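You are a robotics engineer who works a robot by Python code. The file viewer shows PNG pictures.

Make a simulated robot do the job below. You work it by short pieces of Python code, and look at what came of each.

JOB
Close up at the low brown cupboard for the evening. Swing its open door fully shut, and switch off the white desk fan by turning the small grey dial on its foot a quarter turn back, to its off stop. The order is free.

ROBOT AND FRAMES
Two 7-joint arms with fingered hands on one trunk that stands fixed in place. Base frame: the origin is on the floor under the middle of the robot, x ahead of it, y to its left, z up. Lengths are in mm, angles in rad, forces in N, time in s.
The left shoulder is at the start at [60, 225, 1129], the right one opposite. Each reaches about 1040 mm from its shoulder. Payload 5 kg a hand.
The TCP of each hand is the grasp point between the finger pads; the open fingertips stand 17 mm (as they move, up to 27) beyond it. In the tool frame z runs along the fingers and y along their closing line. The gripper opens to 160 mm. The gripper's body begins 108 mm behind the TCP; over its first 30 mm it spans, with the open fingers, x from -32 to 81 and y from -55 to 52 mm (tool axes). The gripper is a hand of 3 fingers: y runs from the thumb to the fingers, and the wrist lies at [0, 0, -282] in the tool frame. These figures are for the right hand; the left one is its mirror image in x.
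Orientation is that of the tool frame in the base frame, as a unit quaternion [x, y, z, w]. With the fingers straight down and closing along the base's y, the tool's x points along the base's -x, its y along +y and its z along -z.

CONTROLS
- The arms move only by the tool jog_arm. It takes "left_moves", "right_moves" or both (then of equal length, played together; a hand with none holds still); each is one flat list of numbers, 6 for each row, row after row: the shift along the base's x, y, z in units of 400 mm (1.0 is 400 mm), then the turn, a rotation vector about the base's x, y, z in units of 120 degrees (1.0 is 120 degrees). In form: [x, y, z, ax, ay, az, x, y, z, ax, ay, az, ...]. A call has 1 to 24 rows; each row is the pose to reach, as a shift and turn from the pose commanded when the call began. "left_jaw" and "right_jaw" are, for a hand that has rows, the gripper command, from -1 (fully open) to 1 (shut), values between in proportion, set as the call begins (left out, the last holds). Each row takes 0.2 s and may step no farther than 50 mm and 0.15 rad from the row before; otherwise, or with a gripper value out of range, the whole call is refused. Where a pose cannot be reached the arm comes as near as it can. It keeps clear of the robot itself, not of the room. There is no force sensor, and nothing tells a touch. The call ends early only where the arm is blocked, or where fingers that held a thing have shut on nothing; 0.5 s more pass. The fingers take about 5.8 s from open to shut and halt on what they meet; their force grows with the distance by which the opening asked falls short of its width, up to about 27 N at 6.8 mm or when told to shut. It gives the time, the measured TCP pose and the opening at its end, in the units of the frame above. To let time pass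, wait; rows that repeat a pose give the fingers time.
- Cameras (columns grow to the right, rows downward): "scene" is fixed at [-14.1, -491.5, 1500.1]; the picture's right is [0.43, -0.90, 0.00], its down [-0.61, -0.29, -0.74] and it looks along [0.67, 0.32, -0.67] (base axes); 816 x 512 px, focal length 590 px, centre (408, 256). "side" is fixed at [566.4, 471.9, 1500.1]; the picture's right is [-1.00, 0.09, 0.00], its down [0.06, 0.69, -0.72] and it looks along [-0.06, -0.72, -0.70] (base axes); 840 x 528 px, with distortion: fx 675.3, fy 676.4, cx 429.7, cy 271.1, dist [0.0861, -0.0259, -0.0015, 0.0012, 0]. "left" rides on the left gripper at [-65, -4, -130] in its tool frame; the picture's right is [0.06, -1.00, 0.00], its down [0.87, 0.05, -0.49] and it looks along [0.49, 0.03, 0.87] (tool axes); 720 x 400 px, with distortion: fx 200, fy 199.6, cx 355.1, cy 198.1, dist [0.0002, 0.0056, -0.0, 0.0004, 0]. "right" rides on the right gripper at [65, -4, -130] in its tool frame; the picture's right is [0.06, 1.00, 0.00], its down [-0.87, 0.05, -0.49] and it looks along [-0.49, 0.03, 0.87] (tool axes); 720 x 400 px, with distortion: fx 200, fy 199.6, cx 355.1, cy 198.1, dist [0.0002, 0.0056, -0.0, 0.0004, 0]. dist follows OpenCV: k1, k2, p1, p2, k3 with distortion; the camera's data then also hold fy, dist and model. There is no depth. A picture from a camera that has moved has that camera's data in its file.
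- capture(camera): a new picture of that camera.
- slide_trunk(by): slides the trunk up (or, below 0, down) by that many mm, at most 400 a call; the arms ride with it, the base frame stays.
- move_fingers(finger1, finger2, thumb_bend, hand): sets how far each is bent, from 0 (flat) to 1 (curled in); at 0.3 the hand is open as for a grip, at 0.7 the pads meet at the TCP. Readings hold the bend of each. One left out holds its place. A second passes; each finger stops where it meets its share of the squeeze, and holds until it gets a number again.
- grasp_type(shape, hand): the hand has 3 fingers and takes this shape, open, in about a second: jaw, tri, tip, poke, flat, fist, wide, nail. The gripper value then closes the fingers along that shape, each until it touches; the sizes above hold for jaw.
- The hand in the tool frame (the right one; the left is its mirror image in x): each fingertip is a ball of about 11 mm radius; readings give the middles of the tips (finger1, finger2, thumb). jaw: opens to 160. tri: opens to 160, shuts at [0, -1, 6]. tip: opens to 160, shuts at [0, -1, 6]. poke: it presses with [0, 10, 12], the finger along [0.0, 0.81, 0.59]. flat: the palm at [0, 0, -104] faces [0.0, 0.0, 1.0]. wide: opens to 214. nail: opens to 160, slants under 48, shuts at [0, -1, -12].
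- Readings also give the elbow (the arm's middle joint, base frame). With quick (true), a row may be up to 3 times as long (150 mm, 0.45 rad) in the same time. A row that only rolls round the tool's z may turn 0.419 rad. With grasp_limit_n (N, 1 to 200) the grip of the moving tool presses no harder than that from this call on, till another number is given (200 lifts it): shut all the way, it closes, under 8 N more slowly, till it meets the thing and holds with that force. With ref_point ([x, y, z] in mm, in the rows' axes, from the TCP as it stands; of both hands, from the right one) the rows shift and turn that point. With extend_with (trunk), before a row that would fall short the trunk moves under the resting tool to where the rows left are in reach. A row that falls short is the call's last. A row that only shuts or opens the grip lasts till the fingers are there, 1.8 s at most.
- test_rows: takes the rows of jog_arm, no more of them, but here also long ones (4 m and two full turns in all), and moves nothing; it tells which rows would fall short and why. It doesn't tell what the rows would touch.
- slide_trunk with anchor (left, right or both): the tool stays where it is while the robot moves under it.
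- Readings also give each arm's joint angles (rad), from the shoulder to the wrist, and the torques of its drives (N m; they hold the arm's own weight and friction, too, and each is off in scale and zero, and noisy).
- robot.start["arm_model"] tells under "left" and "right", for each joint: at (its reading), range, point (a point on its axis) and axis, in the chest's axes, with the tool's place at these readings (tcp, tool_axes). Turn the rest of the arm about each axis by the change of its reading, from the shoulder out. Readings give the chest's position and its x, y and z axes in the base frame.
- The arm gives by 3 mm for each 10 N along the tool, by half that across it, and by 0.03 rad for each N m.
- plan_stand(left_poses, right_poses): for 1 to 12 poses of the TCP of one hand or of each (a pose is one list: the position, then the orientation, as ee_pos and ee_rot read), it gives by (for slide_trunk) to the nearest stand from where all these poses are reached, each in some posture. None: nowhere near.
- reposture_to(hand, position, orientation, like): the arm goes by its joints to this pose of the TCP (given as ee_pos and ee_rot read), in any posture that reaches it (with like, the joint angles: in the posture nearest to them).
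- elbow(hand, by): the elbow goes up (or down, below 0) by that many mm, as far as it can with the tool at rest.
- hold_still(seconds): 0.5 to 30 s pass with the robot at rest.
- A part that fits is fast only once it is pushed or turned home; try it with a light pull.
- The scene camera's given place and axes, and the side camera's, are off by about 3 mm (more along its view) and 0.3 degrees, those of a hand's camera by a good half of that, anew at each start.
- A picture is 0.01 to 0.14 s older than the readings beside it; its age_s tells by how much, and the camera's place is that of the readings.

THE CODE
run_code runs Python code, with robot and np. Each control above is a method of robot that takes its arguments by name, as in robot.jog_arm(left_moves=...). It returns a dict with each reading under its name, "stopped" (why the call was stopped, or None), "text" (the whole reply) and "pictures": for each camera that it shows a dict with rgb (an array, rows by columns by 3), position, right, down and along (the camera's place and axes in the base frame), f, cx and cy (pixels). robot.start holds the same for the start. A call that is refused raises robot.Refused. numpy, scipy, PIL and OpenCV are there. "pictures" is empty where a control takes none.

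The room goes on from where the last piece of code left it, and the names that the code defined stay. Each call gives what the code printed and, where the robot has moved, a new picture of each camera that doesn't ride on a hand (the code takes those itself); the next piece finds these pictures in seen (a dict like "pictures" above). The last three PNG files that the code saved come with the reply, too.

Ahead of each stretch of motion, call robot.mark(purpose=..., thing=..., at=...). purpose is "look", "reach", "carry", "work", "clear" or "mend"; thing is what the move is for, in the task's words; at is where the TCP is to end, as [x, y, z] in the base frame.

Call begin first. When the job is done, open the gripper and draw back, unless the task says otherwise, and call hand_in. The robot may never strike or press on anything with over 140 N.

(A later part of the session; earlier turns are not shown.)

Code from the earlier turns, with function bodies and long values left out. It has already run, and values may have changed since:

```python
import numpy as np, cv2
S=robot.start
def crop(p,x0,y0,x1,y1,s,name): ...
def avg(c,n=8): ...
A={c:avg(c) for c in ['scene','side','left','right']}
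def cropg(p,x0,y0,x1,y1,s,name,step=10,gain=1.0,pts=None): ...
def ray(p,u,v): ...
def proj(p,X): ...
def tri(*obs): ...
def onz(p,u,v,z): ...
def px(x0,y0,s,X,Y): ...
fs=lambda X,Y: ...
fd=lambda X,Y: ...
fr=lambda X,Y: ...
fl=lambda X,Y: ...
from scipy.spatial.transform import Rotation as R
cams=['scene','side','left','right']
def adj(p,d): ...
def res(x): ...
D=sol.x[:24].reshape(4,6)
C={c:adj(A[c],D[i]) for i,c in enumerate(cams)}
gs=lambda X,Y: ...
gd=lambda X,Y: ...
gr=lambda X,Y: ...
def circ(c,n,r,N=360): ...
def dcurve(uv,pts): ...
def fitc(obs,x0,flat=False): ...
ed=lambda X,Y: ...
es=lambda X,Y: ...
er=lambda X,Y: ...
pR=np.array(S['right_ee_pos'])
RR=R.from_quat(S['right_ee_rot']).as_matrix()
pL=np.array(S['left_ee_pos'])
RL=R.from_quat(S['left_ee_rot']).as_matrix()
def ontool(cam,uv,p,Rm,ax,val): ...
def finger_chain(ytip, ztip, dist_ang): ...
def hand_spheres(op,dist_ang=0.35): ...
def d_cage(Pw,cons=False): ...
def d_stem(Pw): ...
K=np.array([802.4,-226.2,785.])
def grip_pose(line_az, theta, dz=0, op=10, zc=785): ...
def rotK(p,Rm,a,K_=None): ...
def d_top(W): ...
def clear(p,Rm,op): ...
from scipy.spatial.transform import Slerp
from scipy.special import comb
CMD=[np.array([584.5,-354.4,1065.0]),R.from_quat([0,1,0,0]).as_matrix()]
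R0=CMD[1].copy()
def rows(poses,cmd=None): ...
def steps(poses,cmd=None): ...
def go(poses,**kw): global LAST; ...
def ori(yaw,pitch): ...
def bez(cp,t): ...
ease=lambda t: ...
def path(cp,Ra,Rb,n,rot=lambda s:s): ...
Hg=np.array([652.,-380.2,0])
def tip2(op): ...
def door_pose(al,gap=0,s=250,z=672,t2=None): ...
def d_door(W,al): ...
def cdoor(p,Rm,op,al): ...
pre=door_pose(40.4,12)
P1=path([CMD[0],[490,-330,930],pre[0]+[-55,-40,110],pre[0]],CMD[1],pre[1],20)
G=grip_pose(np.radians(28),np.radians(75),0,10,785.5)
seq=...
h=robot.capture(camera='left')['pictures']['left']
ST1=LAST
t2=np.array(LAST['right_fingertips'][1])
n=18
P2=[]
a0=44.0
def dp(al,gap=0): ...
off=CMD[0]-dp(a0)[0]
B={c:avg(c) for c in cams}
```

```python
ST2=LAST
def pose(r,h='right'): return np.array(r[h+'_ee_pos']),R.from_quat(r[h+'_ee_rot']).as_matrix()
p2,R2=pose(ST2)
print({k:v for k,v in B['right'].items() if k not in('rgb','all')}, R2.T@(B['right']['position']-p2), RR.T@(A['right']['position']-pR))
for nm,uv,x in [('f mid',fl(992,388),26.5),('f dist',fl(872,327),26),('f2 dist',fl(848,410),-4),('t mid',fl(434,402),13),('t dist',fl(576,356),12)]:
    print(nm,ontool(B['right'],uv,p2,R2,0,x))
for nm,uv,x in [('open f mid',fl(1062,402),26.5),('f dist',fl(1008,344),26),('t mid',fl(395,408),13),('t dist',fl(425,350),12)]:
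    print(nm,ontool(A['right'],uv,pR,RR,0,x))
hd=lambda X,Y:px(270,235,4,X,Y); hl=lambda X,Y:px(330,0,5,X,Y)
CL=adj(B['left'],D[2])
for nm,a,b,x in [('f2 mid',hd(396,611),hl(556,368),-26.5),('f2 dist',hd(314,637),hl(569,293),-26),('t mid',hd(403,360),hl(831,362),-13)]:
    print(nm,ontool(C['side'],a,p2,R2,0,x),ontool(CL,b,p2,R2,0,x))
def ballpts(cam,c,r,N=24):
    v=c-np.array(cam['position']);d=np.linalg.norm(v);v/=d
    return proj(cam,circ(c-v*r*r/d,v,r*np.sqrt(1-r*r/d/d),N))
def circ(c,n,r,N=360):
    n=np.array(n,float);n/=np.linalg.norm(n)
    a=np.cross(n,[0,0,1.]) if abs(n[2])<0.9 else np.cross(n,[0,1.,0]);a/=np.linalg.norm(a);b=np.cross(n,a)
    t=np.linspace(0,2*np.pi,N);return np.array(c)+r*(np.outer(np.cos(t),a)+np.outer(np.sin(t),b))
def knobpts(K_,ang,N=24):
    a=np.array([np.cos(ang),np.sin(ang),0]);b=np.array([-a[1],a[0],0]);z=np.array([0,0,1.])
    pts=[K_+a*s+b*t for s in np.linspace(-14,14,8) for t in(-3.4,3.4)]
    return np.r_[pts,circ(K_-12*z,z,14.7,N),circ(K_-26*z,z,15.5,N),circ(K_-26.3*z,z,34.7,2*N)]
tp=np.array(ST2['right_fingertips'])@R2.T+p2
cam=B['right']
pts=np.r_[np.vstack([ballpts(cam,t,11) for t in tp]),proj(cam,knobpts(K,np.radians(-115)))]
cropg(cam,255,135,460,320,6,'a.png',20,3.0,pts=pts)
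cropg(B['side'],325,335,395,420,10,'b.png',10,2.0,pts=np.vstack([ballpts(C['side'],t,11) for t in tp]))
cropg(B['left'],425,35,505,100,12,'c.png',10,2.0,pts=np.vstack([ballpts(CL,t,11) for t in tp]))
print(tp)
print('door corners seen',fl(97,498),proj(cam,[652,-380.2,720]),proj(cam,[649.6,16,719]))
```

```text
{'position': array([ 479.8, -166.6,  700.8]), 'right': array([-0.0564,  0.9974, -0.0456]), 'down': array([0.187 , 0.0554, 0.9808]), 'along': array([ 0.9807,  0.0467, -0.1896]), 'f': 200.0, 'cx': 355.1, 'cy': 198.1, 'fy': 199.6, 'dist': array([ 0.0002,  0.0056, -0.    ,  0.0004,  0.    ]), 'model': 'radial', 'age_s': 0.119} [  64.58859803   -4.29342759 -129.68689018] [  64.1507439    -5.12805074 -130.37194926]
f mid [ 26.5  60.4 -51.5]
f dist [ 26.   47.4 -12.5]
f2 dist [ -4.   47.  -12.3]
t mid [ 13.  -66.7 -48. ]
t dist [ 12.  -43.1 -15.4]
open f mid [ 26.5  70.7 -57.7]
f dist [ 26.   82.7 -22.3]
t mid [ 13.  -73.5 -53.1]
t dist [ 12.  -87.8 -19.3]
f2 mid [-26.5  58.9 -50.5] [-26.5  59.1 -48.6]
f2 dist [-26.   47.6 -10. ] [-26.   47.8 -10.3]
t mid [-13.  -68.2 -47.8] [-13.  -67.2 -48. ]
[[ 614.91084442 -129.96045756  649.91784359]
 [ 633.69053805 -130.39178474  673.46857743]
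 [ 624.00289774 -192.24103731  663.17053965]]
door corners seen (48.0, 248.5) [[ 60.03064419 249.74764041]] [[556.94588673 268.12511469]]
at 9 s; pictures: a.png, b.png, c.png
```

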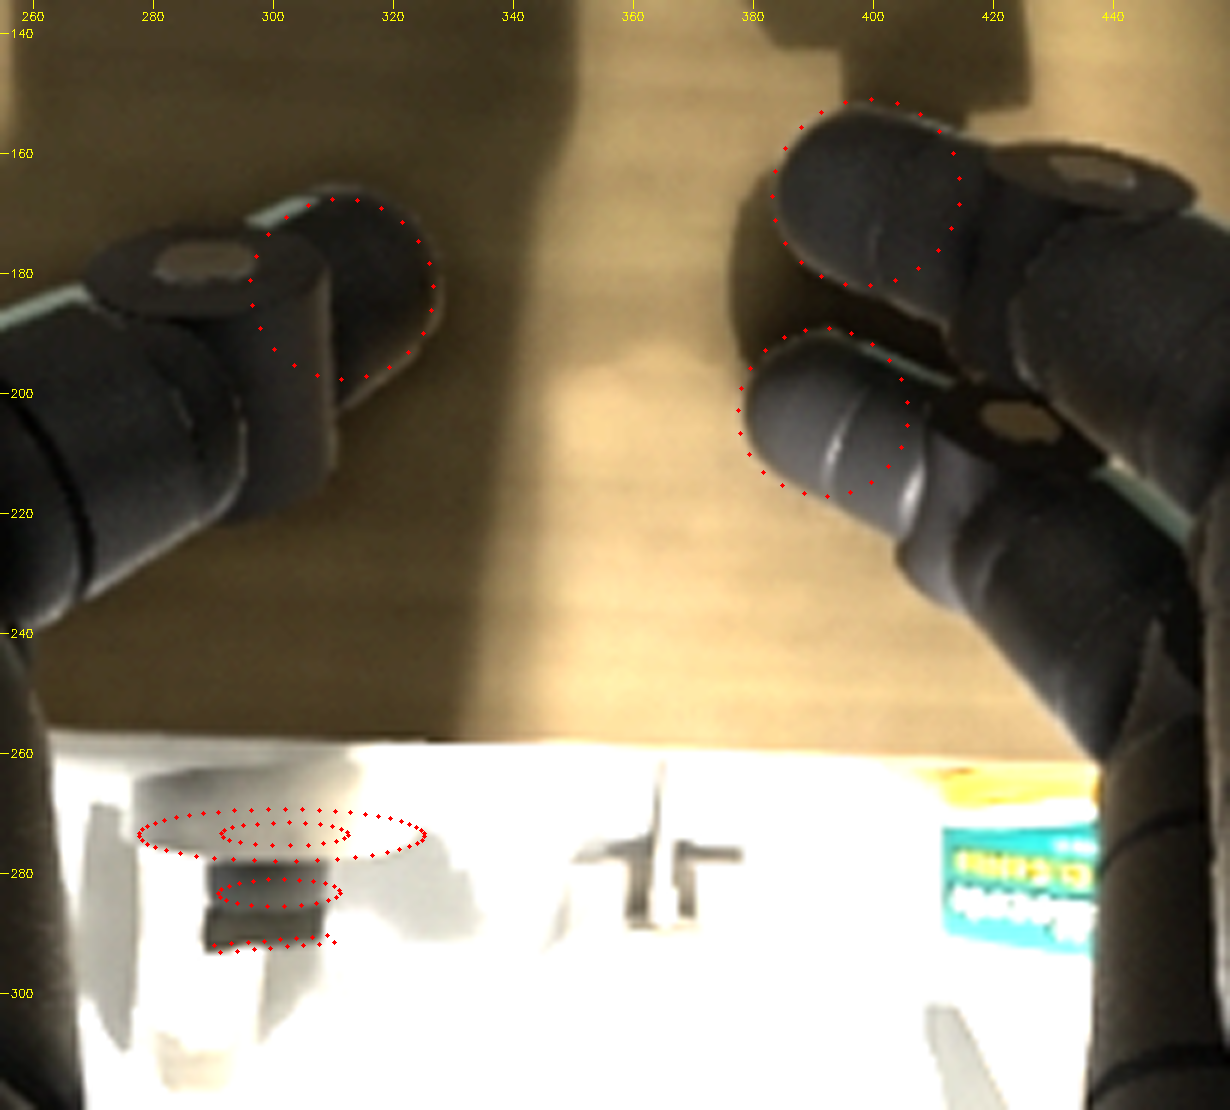

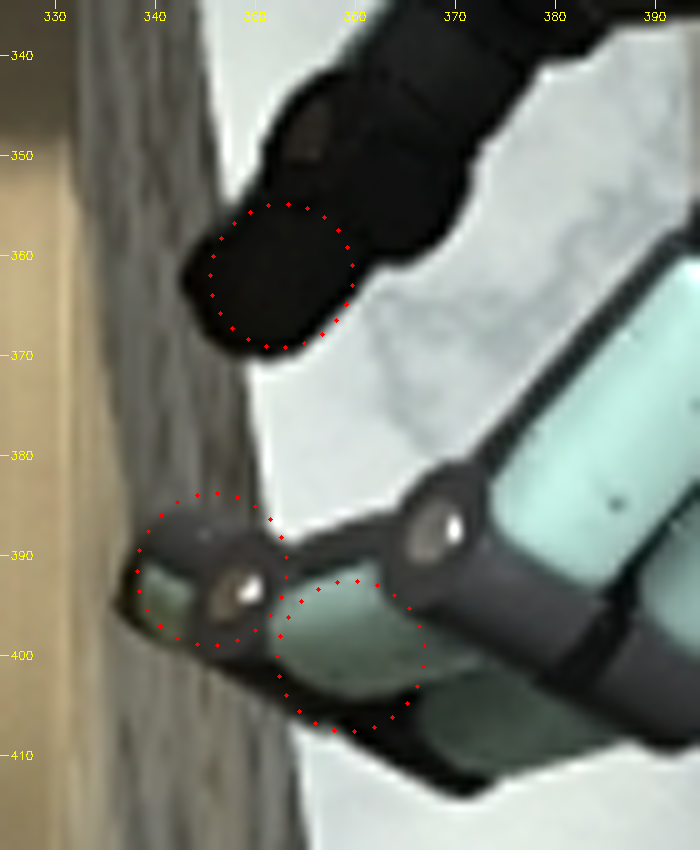

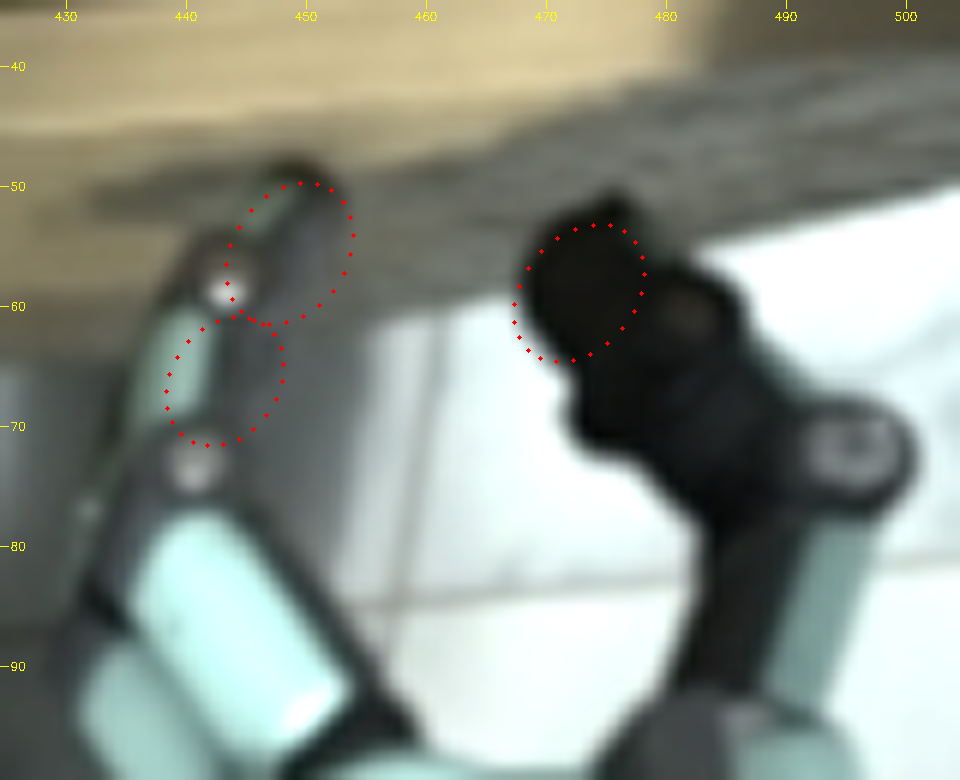

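```python
def hand_spheres(op,dist_ang=None):
    w=op/40.;I=lambda a,b:np.array(a,float)*(1-w)+np.array(b,float)*w
    F=[np.array([36.,-112]),I([53,-48],[60,-51]),I([32,-9],[47.4,-11.5]),I([11,6],[30.5,6])]
    T=[np.array([38.,-108]),I([60,-45],[67.5,-48]),I([28,-14],[43,-15]),I([12,5],[32,4.5])]
    out=[]
    for x,s,ch,rad in [(15,1,F,[16,16.5,14.5,11]),(-15,1,F,[16,16.5,14.5,11]),(0,-1,T,[18,18.5,15.5,11.5])]:
        for i in range(3):
            for t in np.linspace(0,1,7):
                q=ch[i]*(1-t)+ch[i+1]*t;out.append([x,s*q[0],q[1],rad[i]*(1-t)+rad[i+1]*t])
    for x in [-16,0,16]:
        for y in [-38,-19,0,20,40]:
            for z in [-124,-136,-148]: out.append([x,y,z,21])
    for z in np.arange(-170,-230,-10): out.append([0,0,z,36])
    for z in [-240,-260,-282]: out.append([0,0,z,52])
    for z in [-120,-132,-145]: out.append([-40,-15,z,15])
    for x,z in [(50,-150),(70,-148),(70,-138)]: out.append([x,-4,z,19])
    return np.array(out)
def grip_pose(line_az,theta,dz=0,op=10,zc=785,K_=None):
    K_=K if K_ is None else K_
    f=np.array([15,10.7+op/2,6]);t=np.array([0,-12-op/2,5]);l=f-t;L=np.linalg.norm(l);l/=L
    zt_=np.array([0,0,1.]);zt_=zt_-l*(l@zt_);zt_/=np.linalg.norm(zt_);Tt=np.c_[l,zt_,np.cross(l,zt_)]
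    e=np.arcsin(dz/L);lw=np.array([np.cos(line_az)*np.cos(e),np.sin(line_az)*np.cos(e),np.sin(e)])
    side=np.array([-np.sin(line_az),np.cos(line_az),0]);up=np.cross(lw,side)
    zw=-(up*np.cos(theta)+side*np.sin(theta));Tw=np.c_[lw,zw,np.cross(lw,zw)]
    Rm=Tw@Tt.T;return np.array([K_[0],K_[1],zc])-Rm@((f+t)/2),Rm
def worst(p,Rm,op):
    H=hand_spheres(op);W=H[:,:3]@Rm.T+p
    return [H[np.argmin(f-H[:,3])].round().tolist() for f in (d_cage(W),d_cage(W,True),d_stem(W),d_top(W))]
for la in [22,28,34]:
  for th in [73,75,77]:
        p,Rm=grip_pose(np.radians(la),np.radians(th),0,10,785.5)
        print(la,th,'open',clear(p,Rm,40),[clear(*rotK(p,Rm,np.radians(a)),12)[:3] for a in (0,20,45,70,95)],'open end',clear(*rotK(p,Rm,np.radians(95)),40))
G=grip_pose(np.radians(28),np.radians(75),0,10,785.5)
print(worst(*G,40))
PRE=(G[0]-42*G[1][:,2]+np.array([-5,2,-3]),G[1])
back=CMD[0]+[-22,0,8]
P3=path([CMD[0],CMD[0]+[-70,0,20],[585,-140,860],PRE[0]+[-75,45,25],PRE[0]],CMD[1],PRE[1],20,rot=lambda s:ease(np.clip((s-0.08)/0.88,0,1))*0.5+0.5*s)
print(PRE[0],steps(P3))
for q in P3: print(q[0].round(),clear(*q,40),cdoor(*q,40,0.3))
print(robot.test_rows(right_moves=rows(P3))['text'])
```

```text
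22 73 open [8, 3, 27, 18] [[11, 4, 33], [18, 3, 36], [23, 7, 38], [27, 10, 40], [30, 11, 33]] open end [32, 12, 27, 14]
22 75 open [10, 5, 28, 15] [[13, 6, 34], [19, 4, 37], [24, 8, 39], [28, 11, 40], [31, 12, 33]] open end [32, 13, 26, 12]
22 77 open [11, 7, 28, 9] [[15, 8, 34], [20, 7, 38], [25, 10, 40], [29, 12, 40], [31, 13, 33]] open end [33, 13, 26, 10]
28 73 open [10, 3, 28, 17] [[13, 3, 35], [19, 3, 37], [24, 8, 39], [28, 10, 38], [31, 11, 31]] open end [33, 12, 24, 14]
28 75 open [12, 5, 29, 15] [[15, 5, 36], [20, 5, 37], [25, 9, 40], [29, 11, 38], [31, 12, 31]] open end [33, 13, 24, 12]
28 77 open [13, 7, 30, 9] [[17, 7, 36], [22, 7, 38], [26, 10, 41], [29, 12, 38], [32, 13, 31]] open end [33, 14, 23, 10]
34 73 open [12, 2, 29, 17] [[15, 3, 36], [21, 4, 37], [25, 8, 40], [29, 11, 36], [31, 11, 29]] open end [34, 13, 21, 14]
34 75 open [13, 4, 30, 15] [[17, 5, 37], [22, 6, 38], [26, 10, 41], [29, 12, 36], [32, 12, 29]] open end [34, 14, 21, 12]
34 77 open [14, 6, 31, 9] [[18, 7, 37], [23, 8, 39], [27, 11, 42], [30, 13, 36], [32, 13, 29]] open end [34, 14, 21, 10]
[[-15.0, 50.0, -18.0, 15.0], [-15.0, 60.0, -51.0, 16.0], [-15.0, 30.0, 6.0, 11.0], [70.0, -4.0, -138.0, 19.0]]
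[ 773.35763881 -187.19443372  801.61741178] (np.float64(23.3), 0.149)
[ 625. -160.  669.] [244, 224, 222, -1] (0, 29, 56)
[ 620. -160.  671.] [249, 227, 227, 3] (5, 33, 58)
[ 613. -159.  675.] [254, 231, 234, 10] (11, 40, 60)
[ 605. -159.  683.] [256, 233, 243, 17] (19, 47, 62)
[ 598. -158.  695.] [256, 232, 251, 23] (25, 53, 64)
[ 593. -156.  712.] [248, 225, 258, 26] (28, 59, 67)
[ 593. -154.  732.] [236, 213, 260, 31] (33, 67, 74)
[ 597. -152.  754.] [219, 198, 255, 37] (39, 69, 84)
[ 606. -151.  775.] [199, 179, 244, 39] (41, 70, 99)
[ 621. -150.  793.] [177, 158, 228, 50] (51, 73, 115)
[ 639. -150.  807.] [154, 135, 209, 57] (65, 81, 125)
[ 661. -152.  815.] [130, 112, 188, 67] (74, 91, 108)
[ 684. -155.  818.] [106, 88, 165, 73] (75, 76, 97)
[ 706. -160.  818.] [85, 66, 143, 56] (57, 57, 93)
[ 726. -166.  815.] [67, 46, 122, 39] (49, 49, 89)
[ 743. -172.  811.] [52, 30, 105, 33] (46, 46, 88)
[ 756. -178.  807.] [42, 18, 90, 28] (49, 49, 91)
[ 766. -183.  804.] [34, 13, 80, 25] (52, 52, 93)
[ 772. -186.  802.] [30, 12, 74, 23] (52, 52, 95)
[ 773. -187.  802.] [29, 11, 71, 22] (52, 52, 96)
every row is in reach
right fingertips at the last pose, as now bent (base frame): [[805.0, -176.0, 799.0], [798.0, -188.0, 825.0], [749.0, -203.0, 787.0]]
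at 9 s; pictures: scene, side
```

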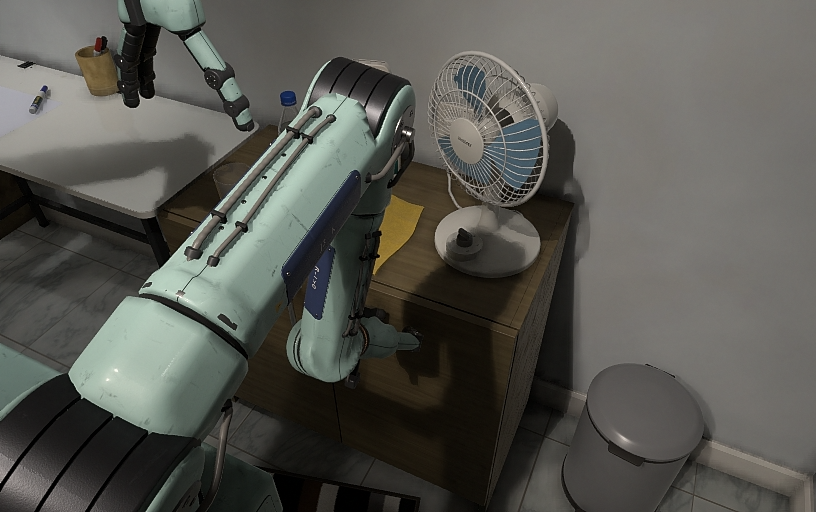

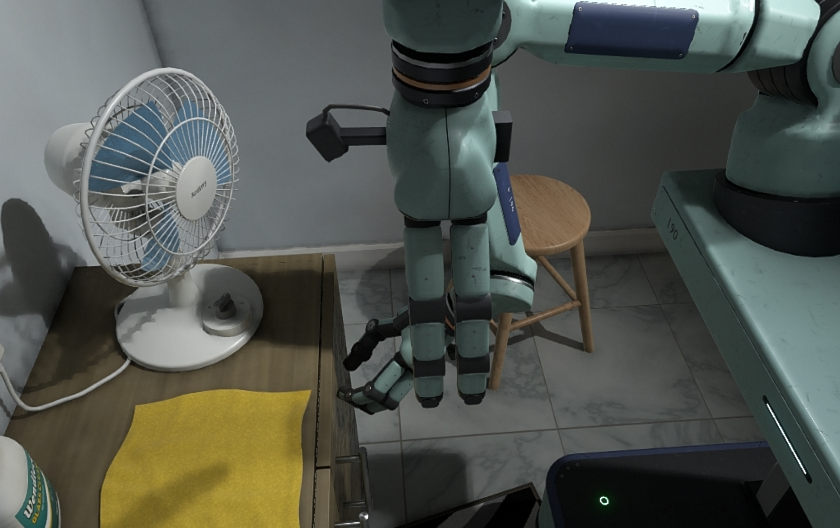

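```python
AM=S['arm_model']['right']
def fk(q,AM=AM,chest=np.array([0,0,1129.])):
    Rm=np.eye(3);t=np.zeros(3);pts=[];axs=[]
    for i in range(7):
        a=np.array(AM['axis'][i]);a=a/np.linalg.norm(a);p=np.array(AM['point'][i])
        pts.append(Rm@p+t+chest);axs.append(Rm@a)
        Q=R.from_rotvec(a*(q[i]-AM['at'][i])).as_matrix()
        t=t+Rm@(p-Q@p);Rm=Rm@Q
    return Rm@np.array(AM['tcp'])+t+chest,Rm@np.array(AM['tool_axes']).T,np.array(pts),np.array(axs)
def ik(q,p,Rm):
    q=np.array(q,float)
    for it in range(60):
        pp,RR_,pts,axs=fk(q);e=np.r_[(p-pp)/1000,R.from_matrix(Rm@RR_.T).as_rotvec()]
        if np.linalg.norm(e)<1e-5:break
        J=np.array([np.r_[np.cross(a,(pp-x)/1000),a] for a,x in zip(axs,pts)]).T
        q+=0.5*J.T@np.linalg.solve(J@J.T+1e-5*np.eye(6),e)
    return q
q=S['right_joint angles']
for x in P1:q=ik(q,*x)
print(q.round(2),ST1['right_joint angles'],fk(q)[2][3].round(),ST1['right_elbow'])
q=ST1['right_joint angles']
for x in P2:q=ik(q,*x)
print(q.round(2),ST2['right_joint angles'],fk(q)[2][3].round(),ST2['right_elbow'])
LH=np.array([[0,-92,5],[0,-88,-19],[0,-73,-53],[0,-45,-110],[0,-40,-150],[40,-15,-135]])@RL.T+pL
def segd(a,b,Pn):
    d=b-a;t=np.clip((Pn-a)@d/(d@d),0,1);return np.linalg.norm(a+np.outer(t,d)-Pn,axis=1).min()
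q=ST2['right_joint angles']
for x in P3+[G]+[rotK(*G,np.radians(a)) for a in range(10,101,10)]:
    q=ik(q,*x);pts=fk(q)[2]
    print(q.round(2),pts[3].round(),pts[4].round(),pts[5].round(),round(min(segd(pts[i],pts[i+1],LH) for i in (2,3,4))))
```

```text
[ 0.    1.19 -0.56  2.37 -0.27 -1.26 -1.39] [0.049, 1.164, -0.51, 2.365, -0.264, -1.227, -1.452] [ 445. -286. 1234.] [441.9, -304.8, 1236.5]
[-0.09  1.32 -0.19  2.07  0.53 -1.32 -1.37] [-0.098, 1.328, -0.197, 2.082, 0.513, -1.326, -1.358] [ 458. -217. 1198.] [457.8, -215.6, 1195.9]
[-0.1   1.32 -0.19  2.08  0.54 -1.33 -1.36] [ 457. -214. 1198.] [ 468. -194. 1080.] [ 409. -160.  850.] 207
[-0.1   1.33 -0.19  2.09  0.56 -1.36 -1.34] [ 457. -213. 1198.] [ 466. -193. 1080.] [ 403. -157.  851.] 207
[-0.11  1.33 -0.18  2.12  0.6  -1.4  -1.32] [ 457. -212. 1198.] [ 463. -190. 1081.] [ 395. -153.  853.] 205
[-0.11  1.32 -0.16  2.15  0.65 -1.46 -1.3 ] [ 457. -210. 1201.] [ 459. -187. 1083.] [ 385. -148.  858.] 203
[-0.12  1.31 -0.14  2.18  0.72 -1.52 -1.26] [ 456. -206. 1206.] [ 455. -181. 1089.] [ 375. -139.  866.] 198
[-0.14  1.3  -0.11  2.21  0.83 -1.59 -1.22] [ 454. -199. 1213.] [ 451. -171. 1097.] [ 367. -125.  877.] 190
[-0.17  1.29 -0.07  2.23  0.96 -1.66 -1.16] [ 451. -189. 1222.] [ 447. -156. 1107.] [ 363. -106.  888.] 177
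[-0.21  1.28 -0.03  2.22  1.12 -1.72 -1.1 ] [ 447. -174. 1232.] [ 445. -137. 1118.] [365. -82. 899.] 161
[-0.26  1.27 -0.    2.17  1.29 -1.75 -1.04] [ 442. -157. 1241.] [ 445. -115. 1129.] [377. -54. 907.] 142
[-0.31  1.27  0.02  2.09  1.45 -1.77 -1.01] [ 437. -140. 1246.] [ 449.  -94. 1136.] [398. -25. 912.] 121
[-0.34  1.29  0.02  1.97  1.59 -1.79 -1.  ] [ 434. -126. 1245.] [ 456.  -76. 1139.] [427.   2. 913.] 98
[-0.35  1.32  0.02  1.84  1.71 -1.8  -1.01] [ 433. -116. 1236.] [ 468.  -62. 1135.] [463.  24. 911.] 77
[-0.36  1.36  0.02  1.69  1.8  -1.81 -1.03] [ 435. -109. 1222.] [ 481.  -53. 1127.] [501.  41. 906.] 59
[-0.35  1.4   0.01  1.54  1.87 -1.83 -1.06] [ 438. -105. 1204.] [ 494.  -48. 1114.] [538.  51. 900.] 49
[-0.33  1.45  0.01  1.4   1.9  -1.84 -1.09] [ 441. -103. 1184.] [ 506.  -47. 1101.] [570.  55. 893.] 49
[-0.32  1.49  0.01  1.29  1.92 -1.84 -1.13] [ 443. -104. 1166.] [ 515.  -49. 1088.] [596.  56. 887.] 54
[-0.3   1.53  0.01  1.19  1.93 -1.84 -1.16] [ 445. -105. 1150.] [ 522.  -51. 1077.] [615.  54. 881.] 61
[-0.29  1.55  0.01  1.13  1.93 -1.84 -1.19] [ 445. -106. 1139.] [ 527.  -53. 1068.] [628.  52. 878.] 67
[-0.28  1.57  0.02  1.09  1.93 -1.84 -1.2 ] [ 446. -107. 1131.] [ 529.  -55. 1063.] [636.  50. 875.] 72
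[-0.28  1.57  0.02  1.07  1.93 -1.84 -1.21] [ 446. -107. 1129.] [ 530.  -55. 1061.] [639.  49. 875.] 73
[-0.21  1.59  0.01  1.    1.85 -1.77 -1.28] [ 452. -129. 1114.] [ 542.  -84. 1050.] [664.  12. 867.] 105
[-0.21  1.49 -0.03  1.26  1.65 -1.66 -1.2 ] [ 455. -146. 1151.] [ 533. -103. 1071.] [624. -16. 867.] 111
[-0.19  1.42 -0.07  1.45  1.42 -1.58 -1.11] [ 456. -163. 1176.] [ 524. -124. 1085.] [591. -50. 867.] 127
[-0.16  1.36 -0.11  1.6   1.18 -1.53 -1.03] [ 456. -183. 1192.] [ 516. -151. 1094.] [563. -89. 867.] 152
[-0.12  1.32 -0.16  1.7   0.93 -1.49 -0.95] [ 456. -206. 1203.] [ 510. -181. 1100.] [ 543. -133.  867.] 182
[-0.07  1.28 -0.21  1.76  0.66 -1.47 -0.89] [ 455. -232. 1210.] [ 506. -215. 1103.] [ 531. -179.  867.] 217
[-0.02  1.25 -0.26  1.79  0.38 -1.44 -0.82] [ 453. -257. 1213.] [ 503. -249. 1105.] [ 527. -227.  867.] 253
[ 0.03  1.24 -0.32  1.76  0.1  -1.4  -0.74] [ 451. -279. 1213.] [ 503. -281. 1105.] [ 531. -275.  867.] 286
[ 0.07  1.23 -0.38  1.7  -0.17 -1.39 -0.63] [ 449. -298. 1208.] [ 505. -310. 1104.] [ 544. -321.  867.] 314
[ 0.11  1.24 -0.43  1.59 -0.43 -1.39 -0.5 ] [ 447. -314. 1199.] [ 510. -336. 1099.] [ 564. -365.  867.] 335
[ 0.15  1.27 -0.47  1.44 -0.65 -1.44 -0.34] [ 447. -327. 1182.] [ 517. -357. 1090.] [ 592. -404.  867.] 347
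at 9 s; pictures: none, as the robot has not moved
```

```python
n=18
P3=path([CMD[0],CMD[0]+[-65,0,20],[595,-150,850],PRE[0]+[-70,40,22],PRE[0]],CMD[1],PRE[1],n,rot=lambda s:0.3*ease(s)+0.7*s)
print(steps(P3))
for q in P3: print(q[0].round(),clear(*q,40),cdoor(*q,40,0.3))
Lrows=[]
for i in range(1,n+1):
    s=ease(min(1,i/11));Lrows+=[0,float(110*s/400),0,0,0,0]
print(robot.test_rows(right_moves=rows(P3),left_moves=Lrows)['text'])
```

```text
(np.float64(25.6), 0.139)
[ 625. -160.  669.] [245, 224, 222, -1] (1, 29, 56)
[ 619. -160.  671.] [250, 228, 228, 4] (5, 34, 57)
[ 612. -159.  677.] [255, 232, 236, 10] (12, 40, 59)
[ 604. -159.  687.] [256, 232, 245, 17] (18, 46, 61)
[ 599. -158.  703.] [249, 225, 253, 21] (23, 51, 64)
[ 597. -157.  723.] [236, 213, 254, 23] (25, 57, 70)
[ 601. -156.  746.] [218, 195, 248, 30] (31, 60, 80)
[ 611. -155.  769.] [196, 175, 237, 31] (33, 61, 96)
[ 627. -155.  789.] [171, 151, 220, 44] (46, 67, 114)
[ 648. -155.  803.] [145, 126, 199, 54] (62, 78, 117)
[ 671. -157.  812.] [119, 101, 176, 65] (70, 84, 102)
[ 696. -161.  815.] [95, 76, 152, 65] (67, 67, 93)
[ 719. -166.  814.] [74, 53, 129, 47] (51, 51, 90)
[ 738. -172.  811.] [57, 35, 109, 34] (46, 46, 87)
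[ 754. -178.  807.] [45, 21, 93, 29] (46, 46, 89)
[ 765. -183.  804.] [36, 14, 81, 25] (51, 51, 92)
[ 771. -186.  802.] [30, 12, 74, 23] (52, 52, 95)
[ 773. -187.  802.] [29, 11, 71, 22] (52, 52, 96)
every row is in reach
left fingertips at the last pose, as now bent (base frame): [[538.0, 296.0, 1103.0], [508.0, 296.0, 1103.0], [523.0, 113.0, 1104.0]]
right fingertips at the last pose, as now bent (base frame): [[805.0, -176.0, 799.0], [798.0, -188.0, 825.0], [749.0, -203.0, 787.0]]
at 9 s; pictures: scene, side
```

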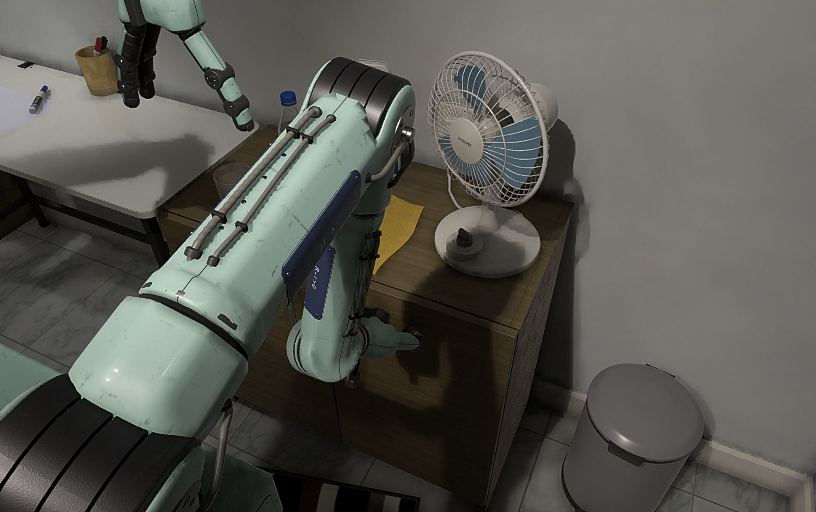

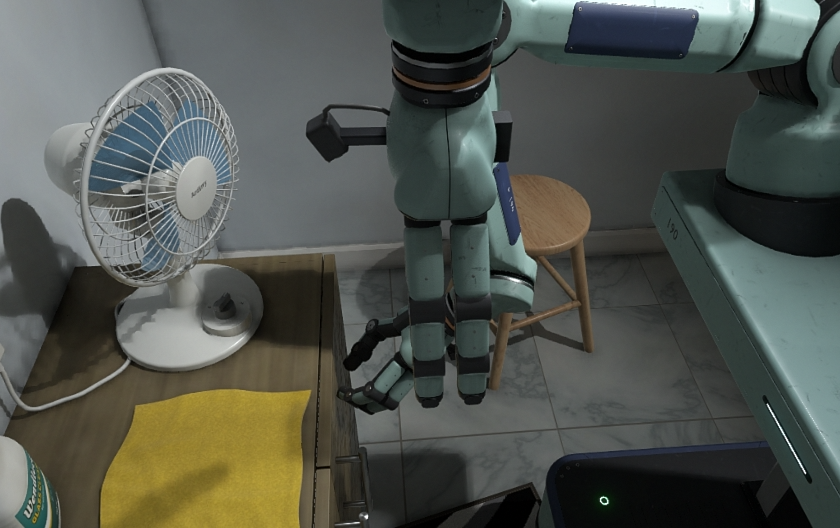

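```python
robot.mark(purpose="reach",thing="small grey dial on the fan's foot",at=[float(x) for x in G[0].round(1)])
r=go(P3,left_moves=Lrows);ST3=r
E={c:avg(c) for c in cams}
p3,R3=pose(r);tp=np.array(r['right_fingertips'])@R3.T+p3
crop(E['right'],0,0,720,400,2,'r.png')
cam=E['right']
pts=np.r_[np.vstack([ballpts(cam,t,11) for t in tp]),proj(cam,knobpts(K,np.radians(-115)))]
cropg(cam,285,135,435,235,9,'a.png',10,1.8,pts=pts)
cropg(E['side'],170,260,330,400,7,'b.png',10,1.5,pts=np.r_[np.vstack([ballpts(C['side'],t,11) for t in tp]),proj(C['side'],knobpts(K,np.radians(-115)))])
```

```text
stopped None clock 12.8
pos [772.0, -188.1, 800.6] err [-1.4 -0.9 -1. ] roterr [ 0.0045 -0.0016  0.0029]
right_opening 39.5
right_fingertips [[15.3, 30.1, 6.6], [-14.9, 31.4, 7.2], [-0.1, -32.3, 4.1]]
right_joint angles [-0.264, 1.571, 0.037, 1.082, 1.911, -1.852, -1.197]
right_joint torques [-10.1, -28.8, -0.61, -5.78, -0.99, -1.79, 0.31]
right_elbow [447.1, -111.2, 1127.5]
chest position [-0.5, -0.7, 1128.4]
at 13 s; pictures: scene, side, r.png, a.png, b.png
```

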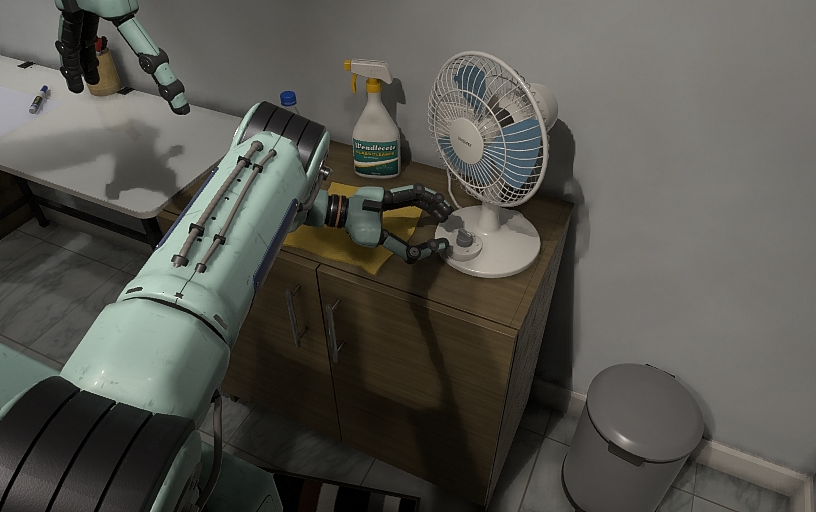

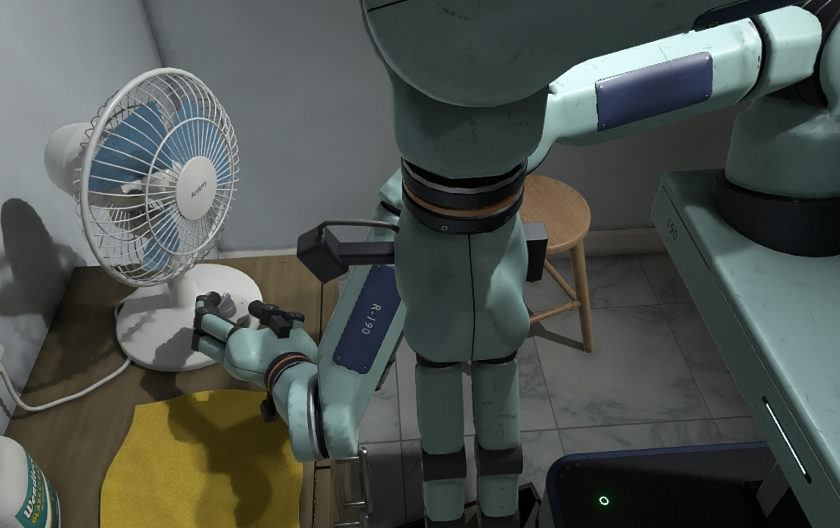

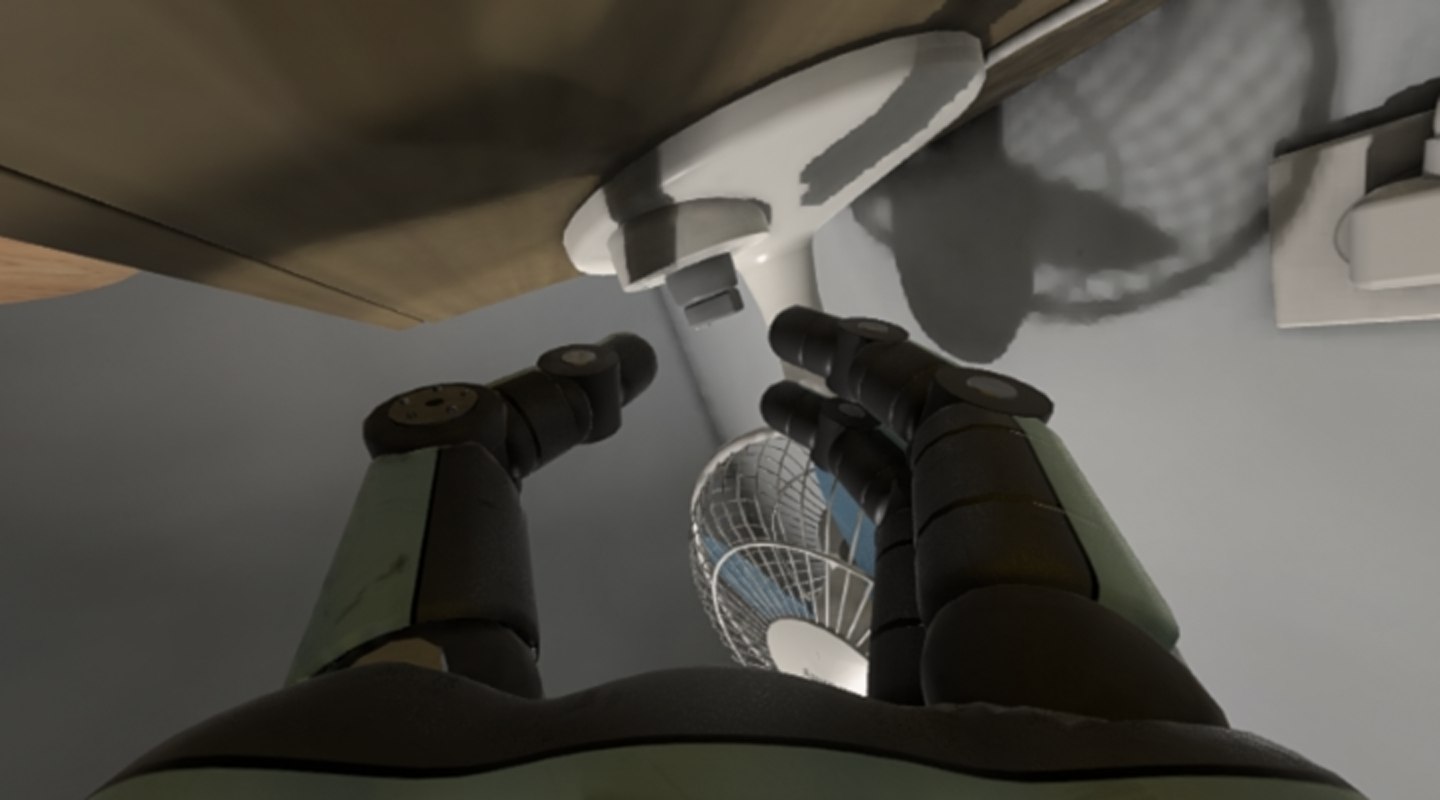

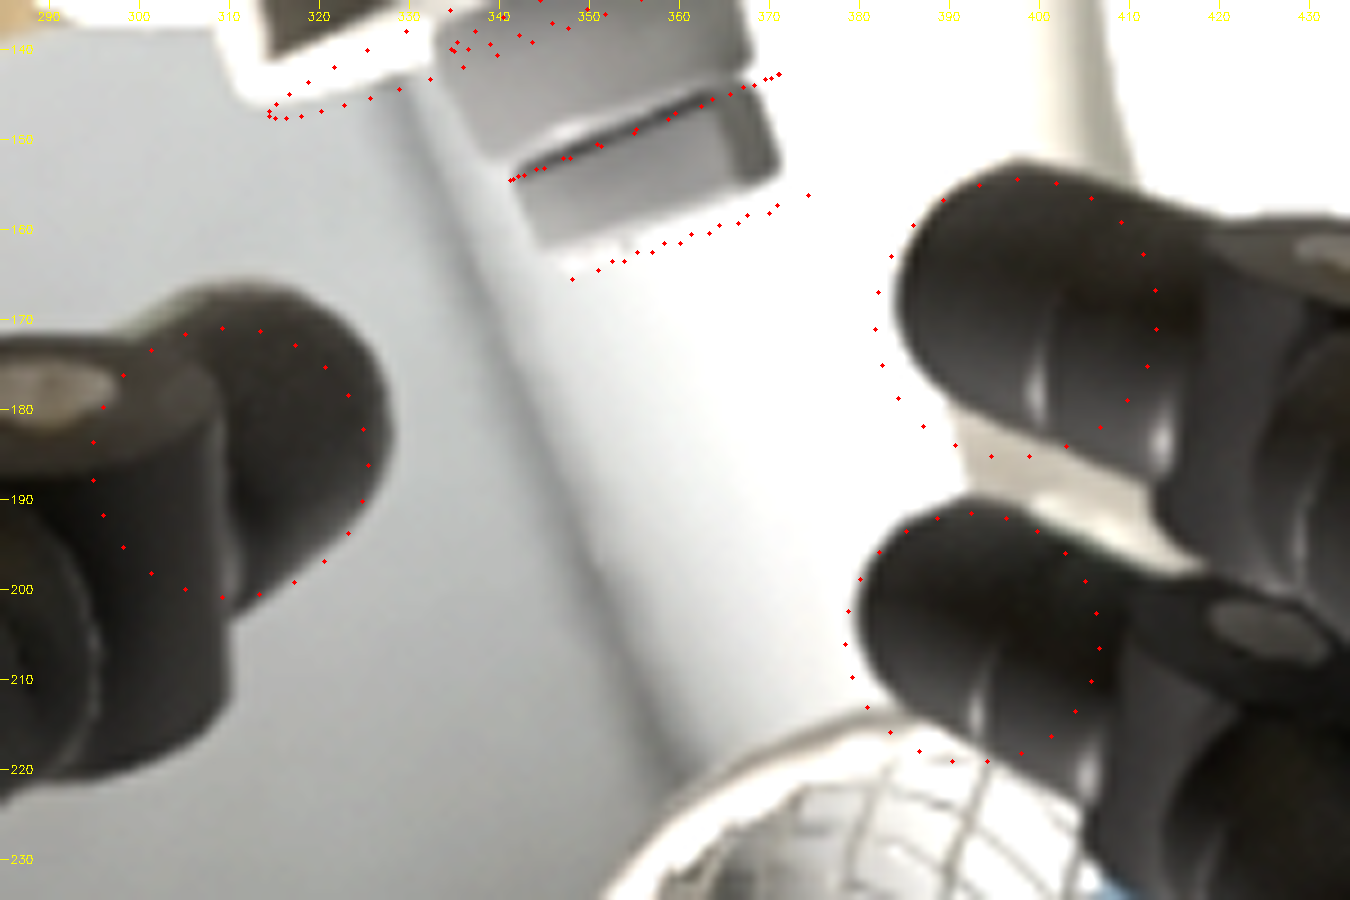

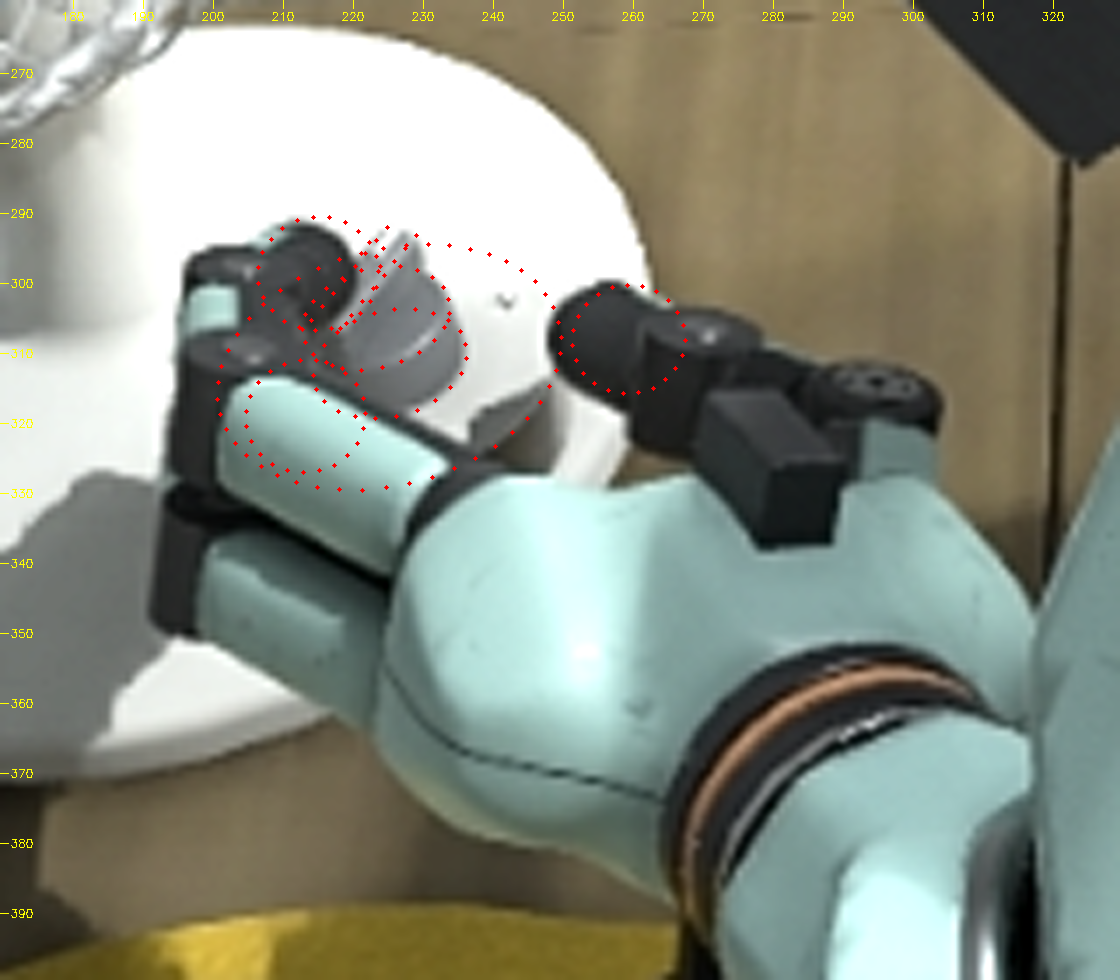

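```python
def handcam(base,p,Rm,d=np.zeros(6)):
    q=dict(base);Q=R.from_rotvec(d[3:]).as_matrix()
    al=np.array([-0.4905,0.030,0.871]);al/=np.linalg.norm(al);ri=np.array([0.0613,0.998,0]);ri-=al*(ri@al);ri/=np.linalg.norm(ri);dn=np.cross(al,ri)
    q['position']=p+Rm@(np.array([65,-4,-130.])+d[:3]);q['right']=Rm@Q@ri;q['down']=Rm@Q@dn;q['along']=Rm@Q@al
    return q
T40=np.array([[15,30.7,6.3],[-15,30.7,6.3],[0,-31.8,4.7]]);TR=[10.7,10.7,11.7]
tp=T40@CMD[1].T+CMD[0]
cam=handcam(E['right'],*CMD)
pts=np.r_[np.vstack([ballpts(cam,t,r_) for t,r_ in zip(tp,TR)]),proj(cam,knobpts(K,np.radians(-115)))]
cropg(cam,290,105,425,225,9,'a.png',10,1.4,pts=pts)
cropg(E['scene'],400,178,495,270,11,'b.png',10,1.8,pts=np.r_[np.vstack([ballpts(C['scene'],t,r_) for t,r_ in zip(tp,TR)]),proj(C['scene'],knobpts(K,np.radians(-115)))])
cropg(E['side'],190,280,280,335,13,'c.png',10,1.3,pts=np.vstack([ballpts(C['side'],t,r_) for t,r_ in zip(tp,TR)]))
```

```text
at 13 s; pictures: a.png, b.png, c.png
```

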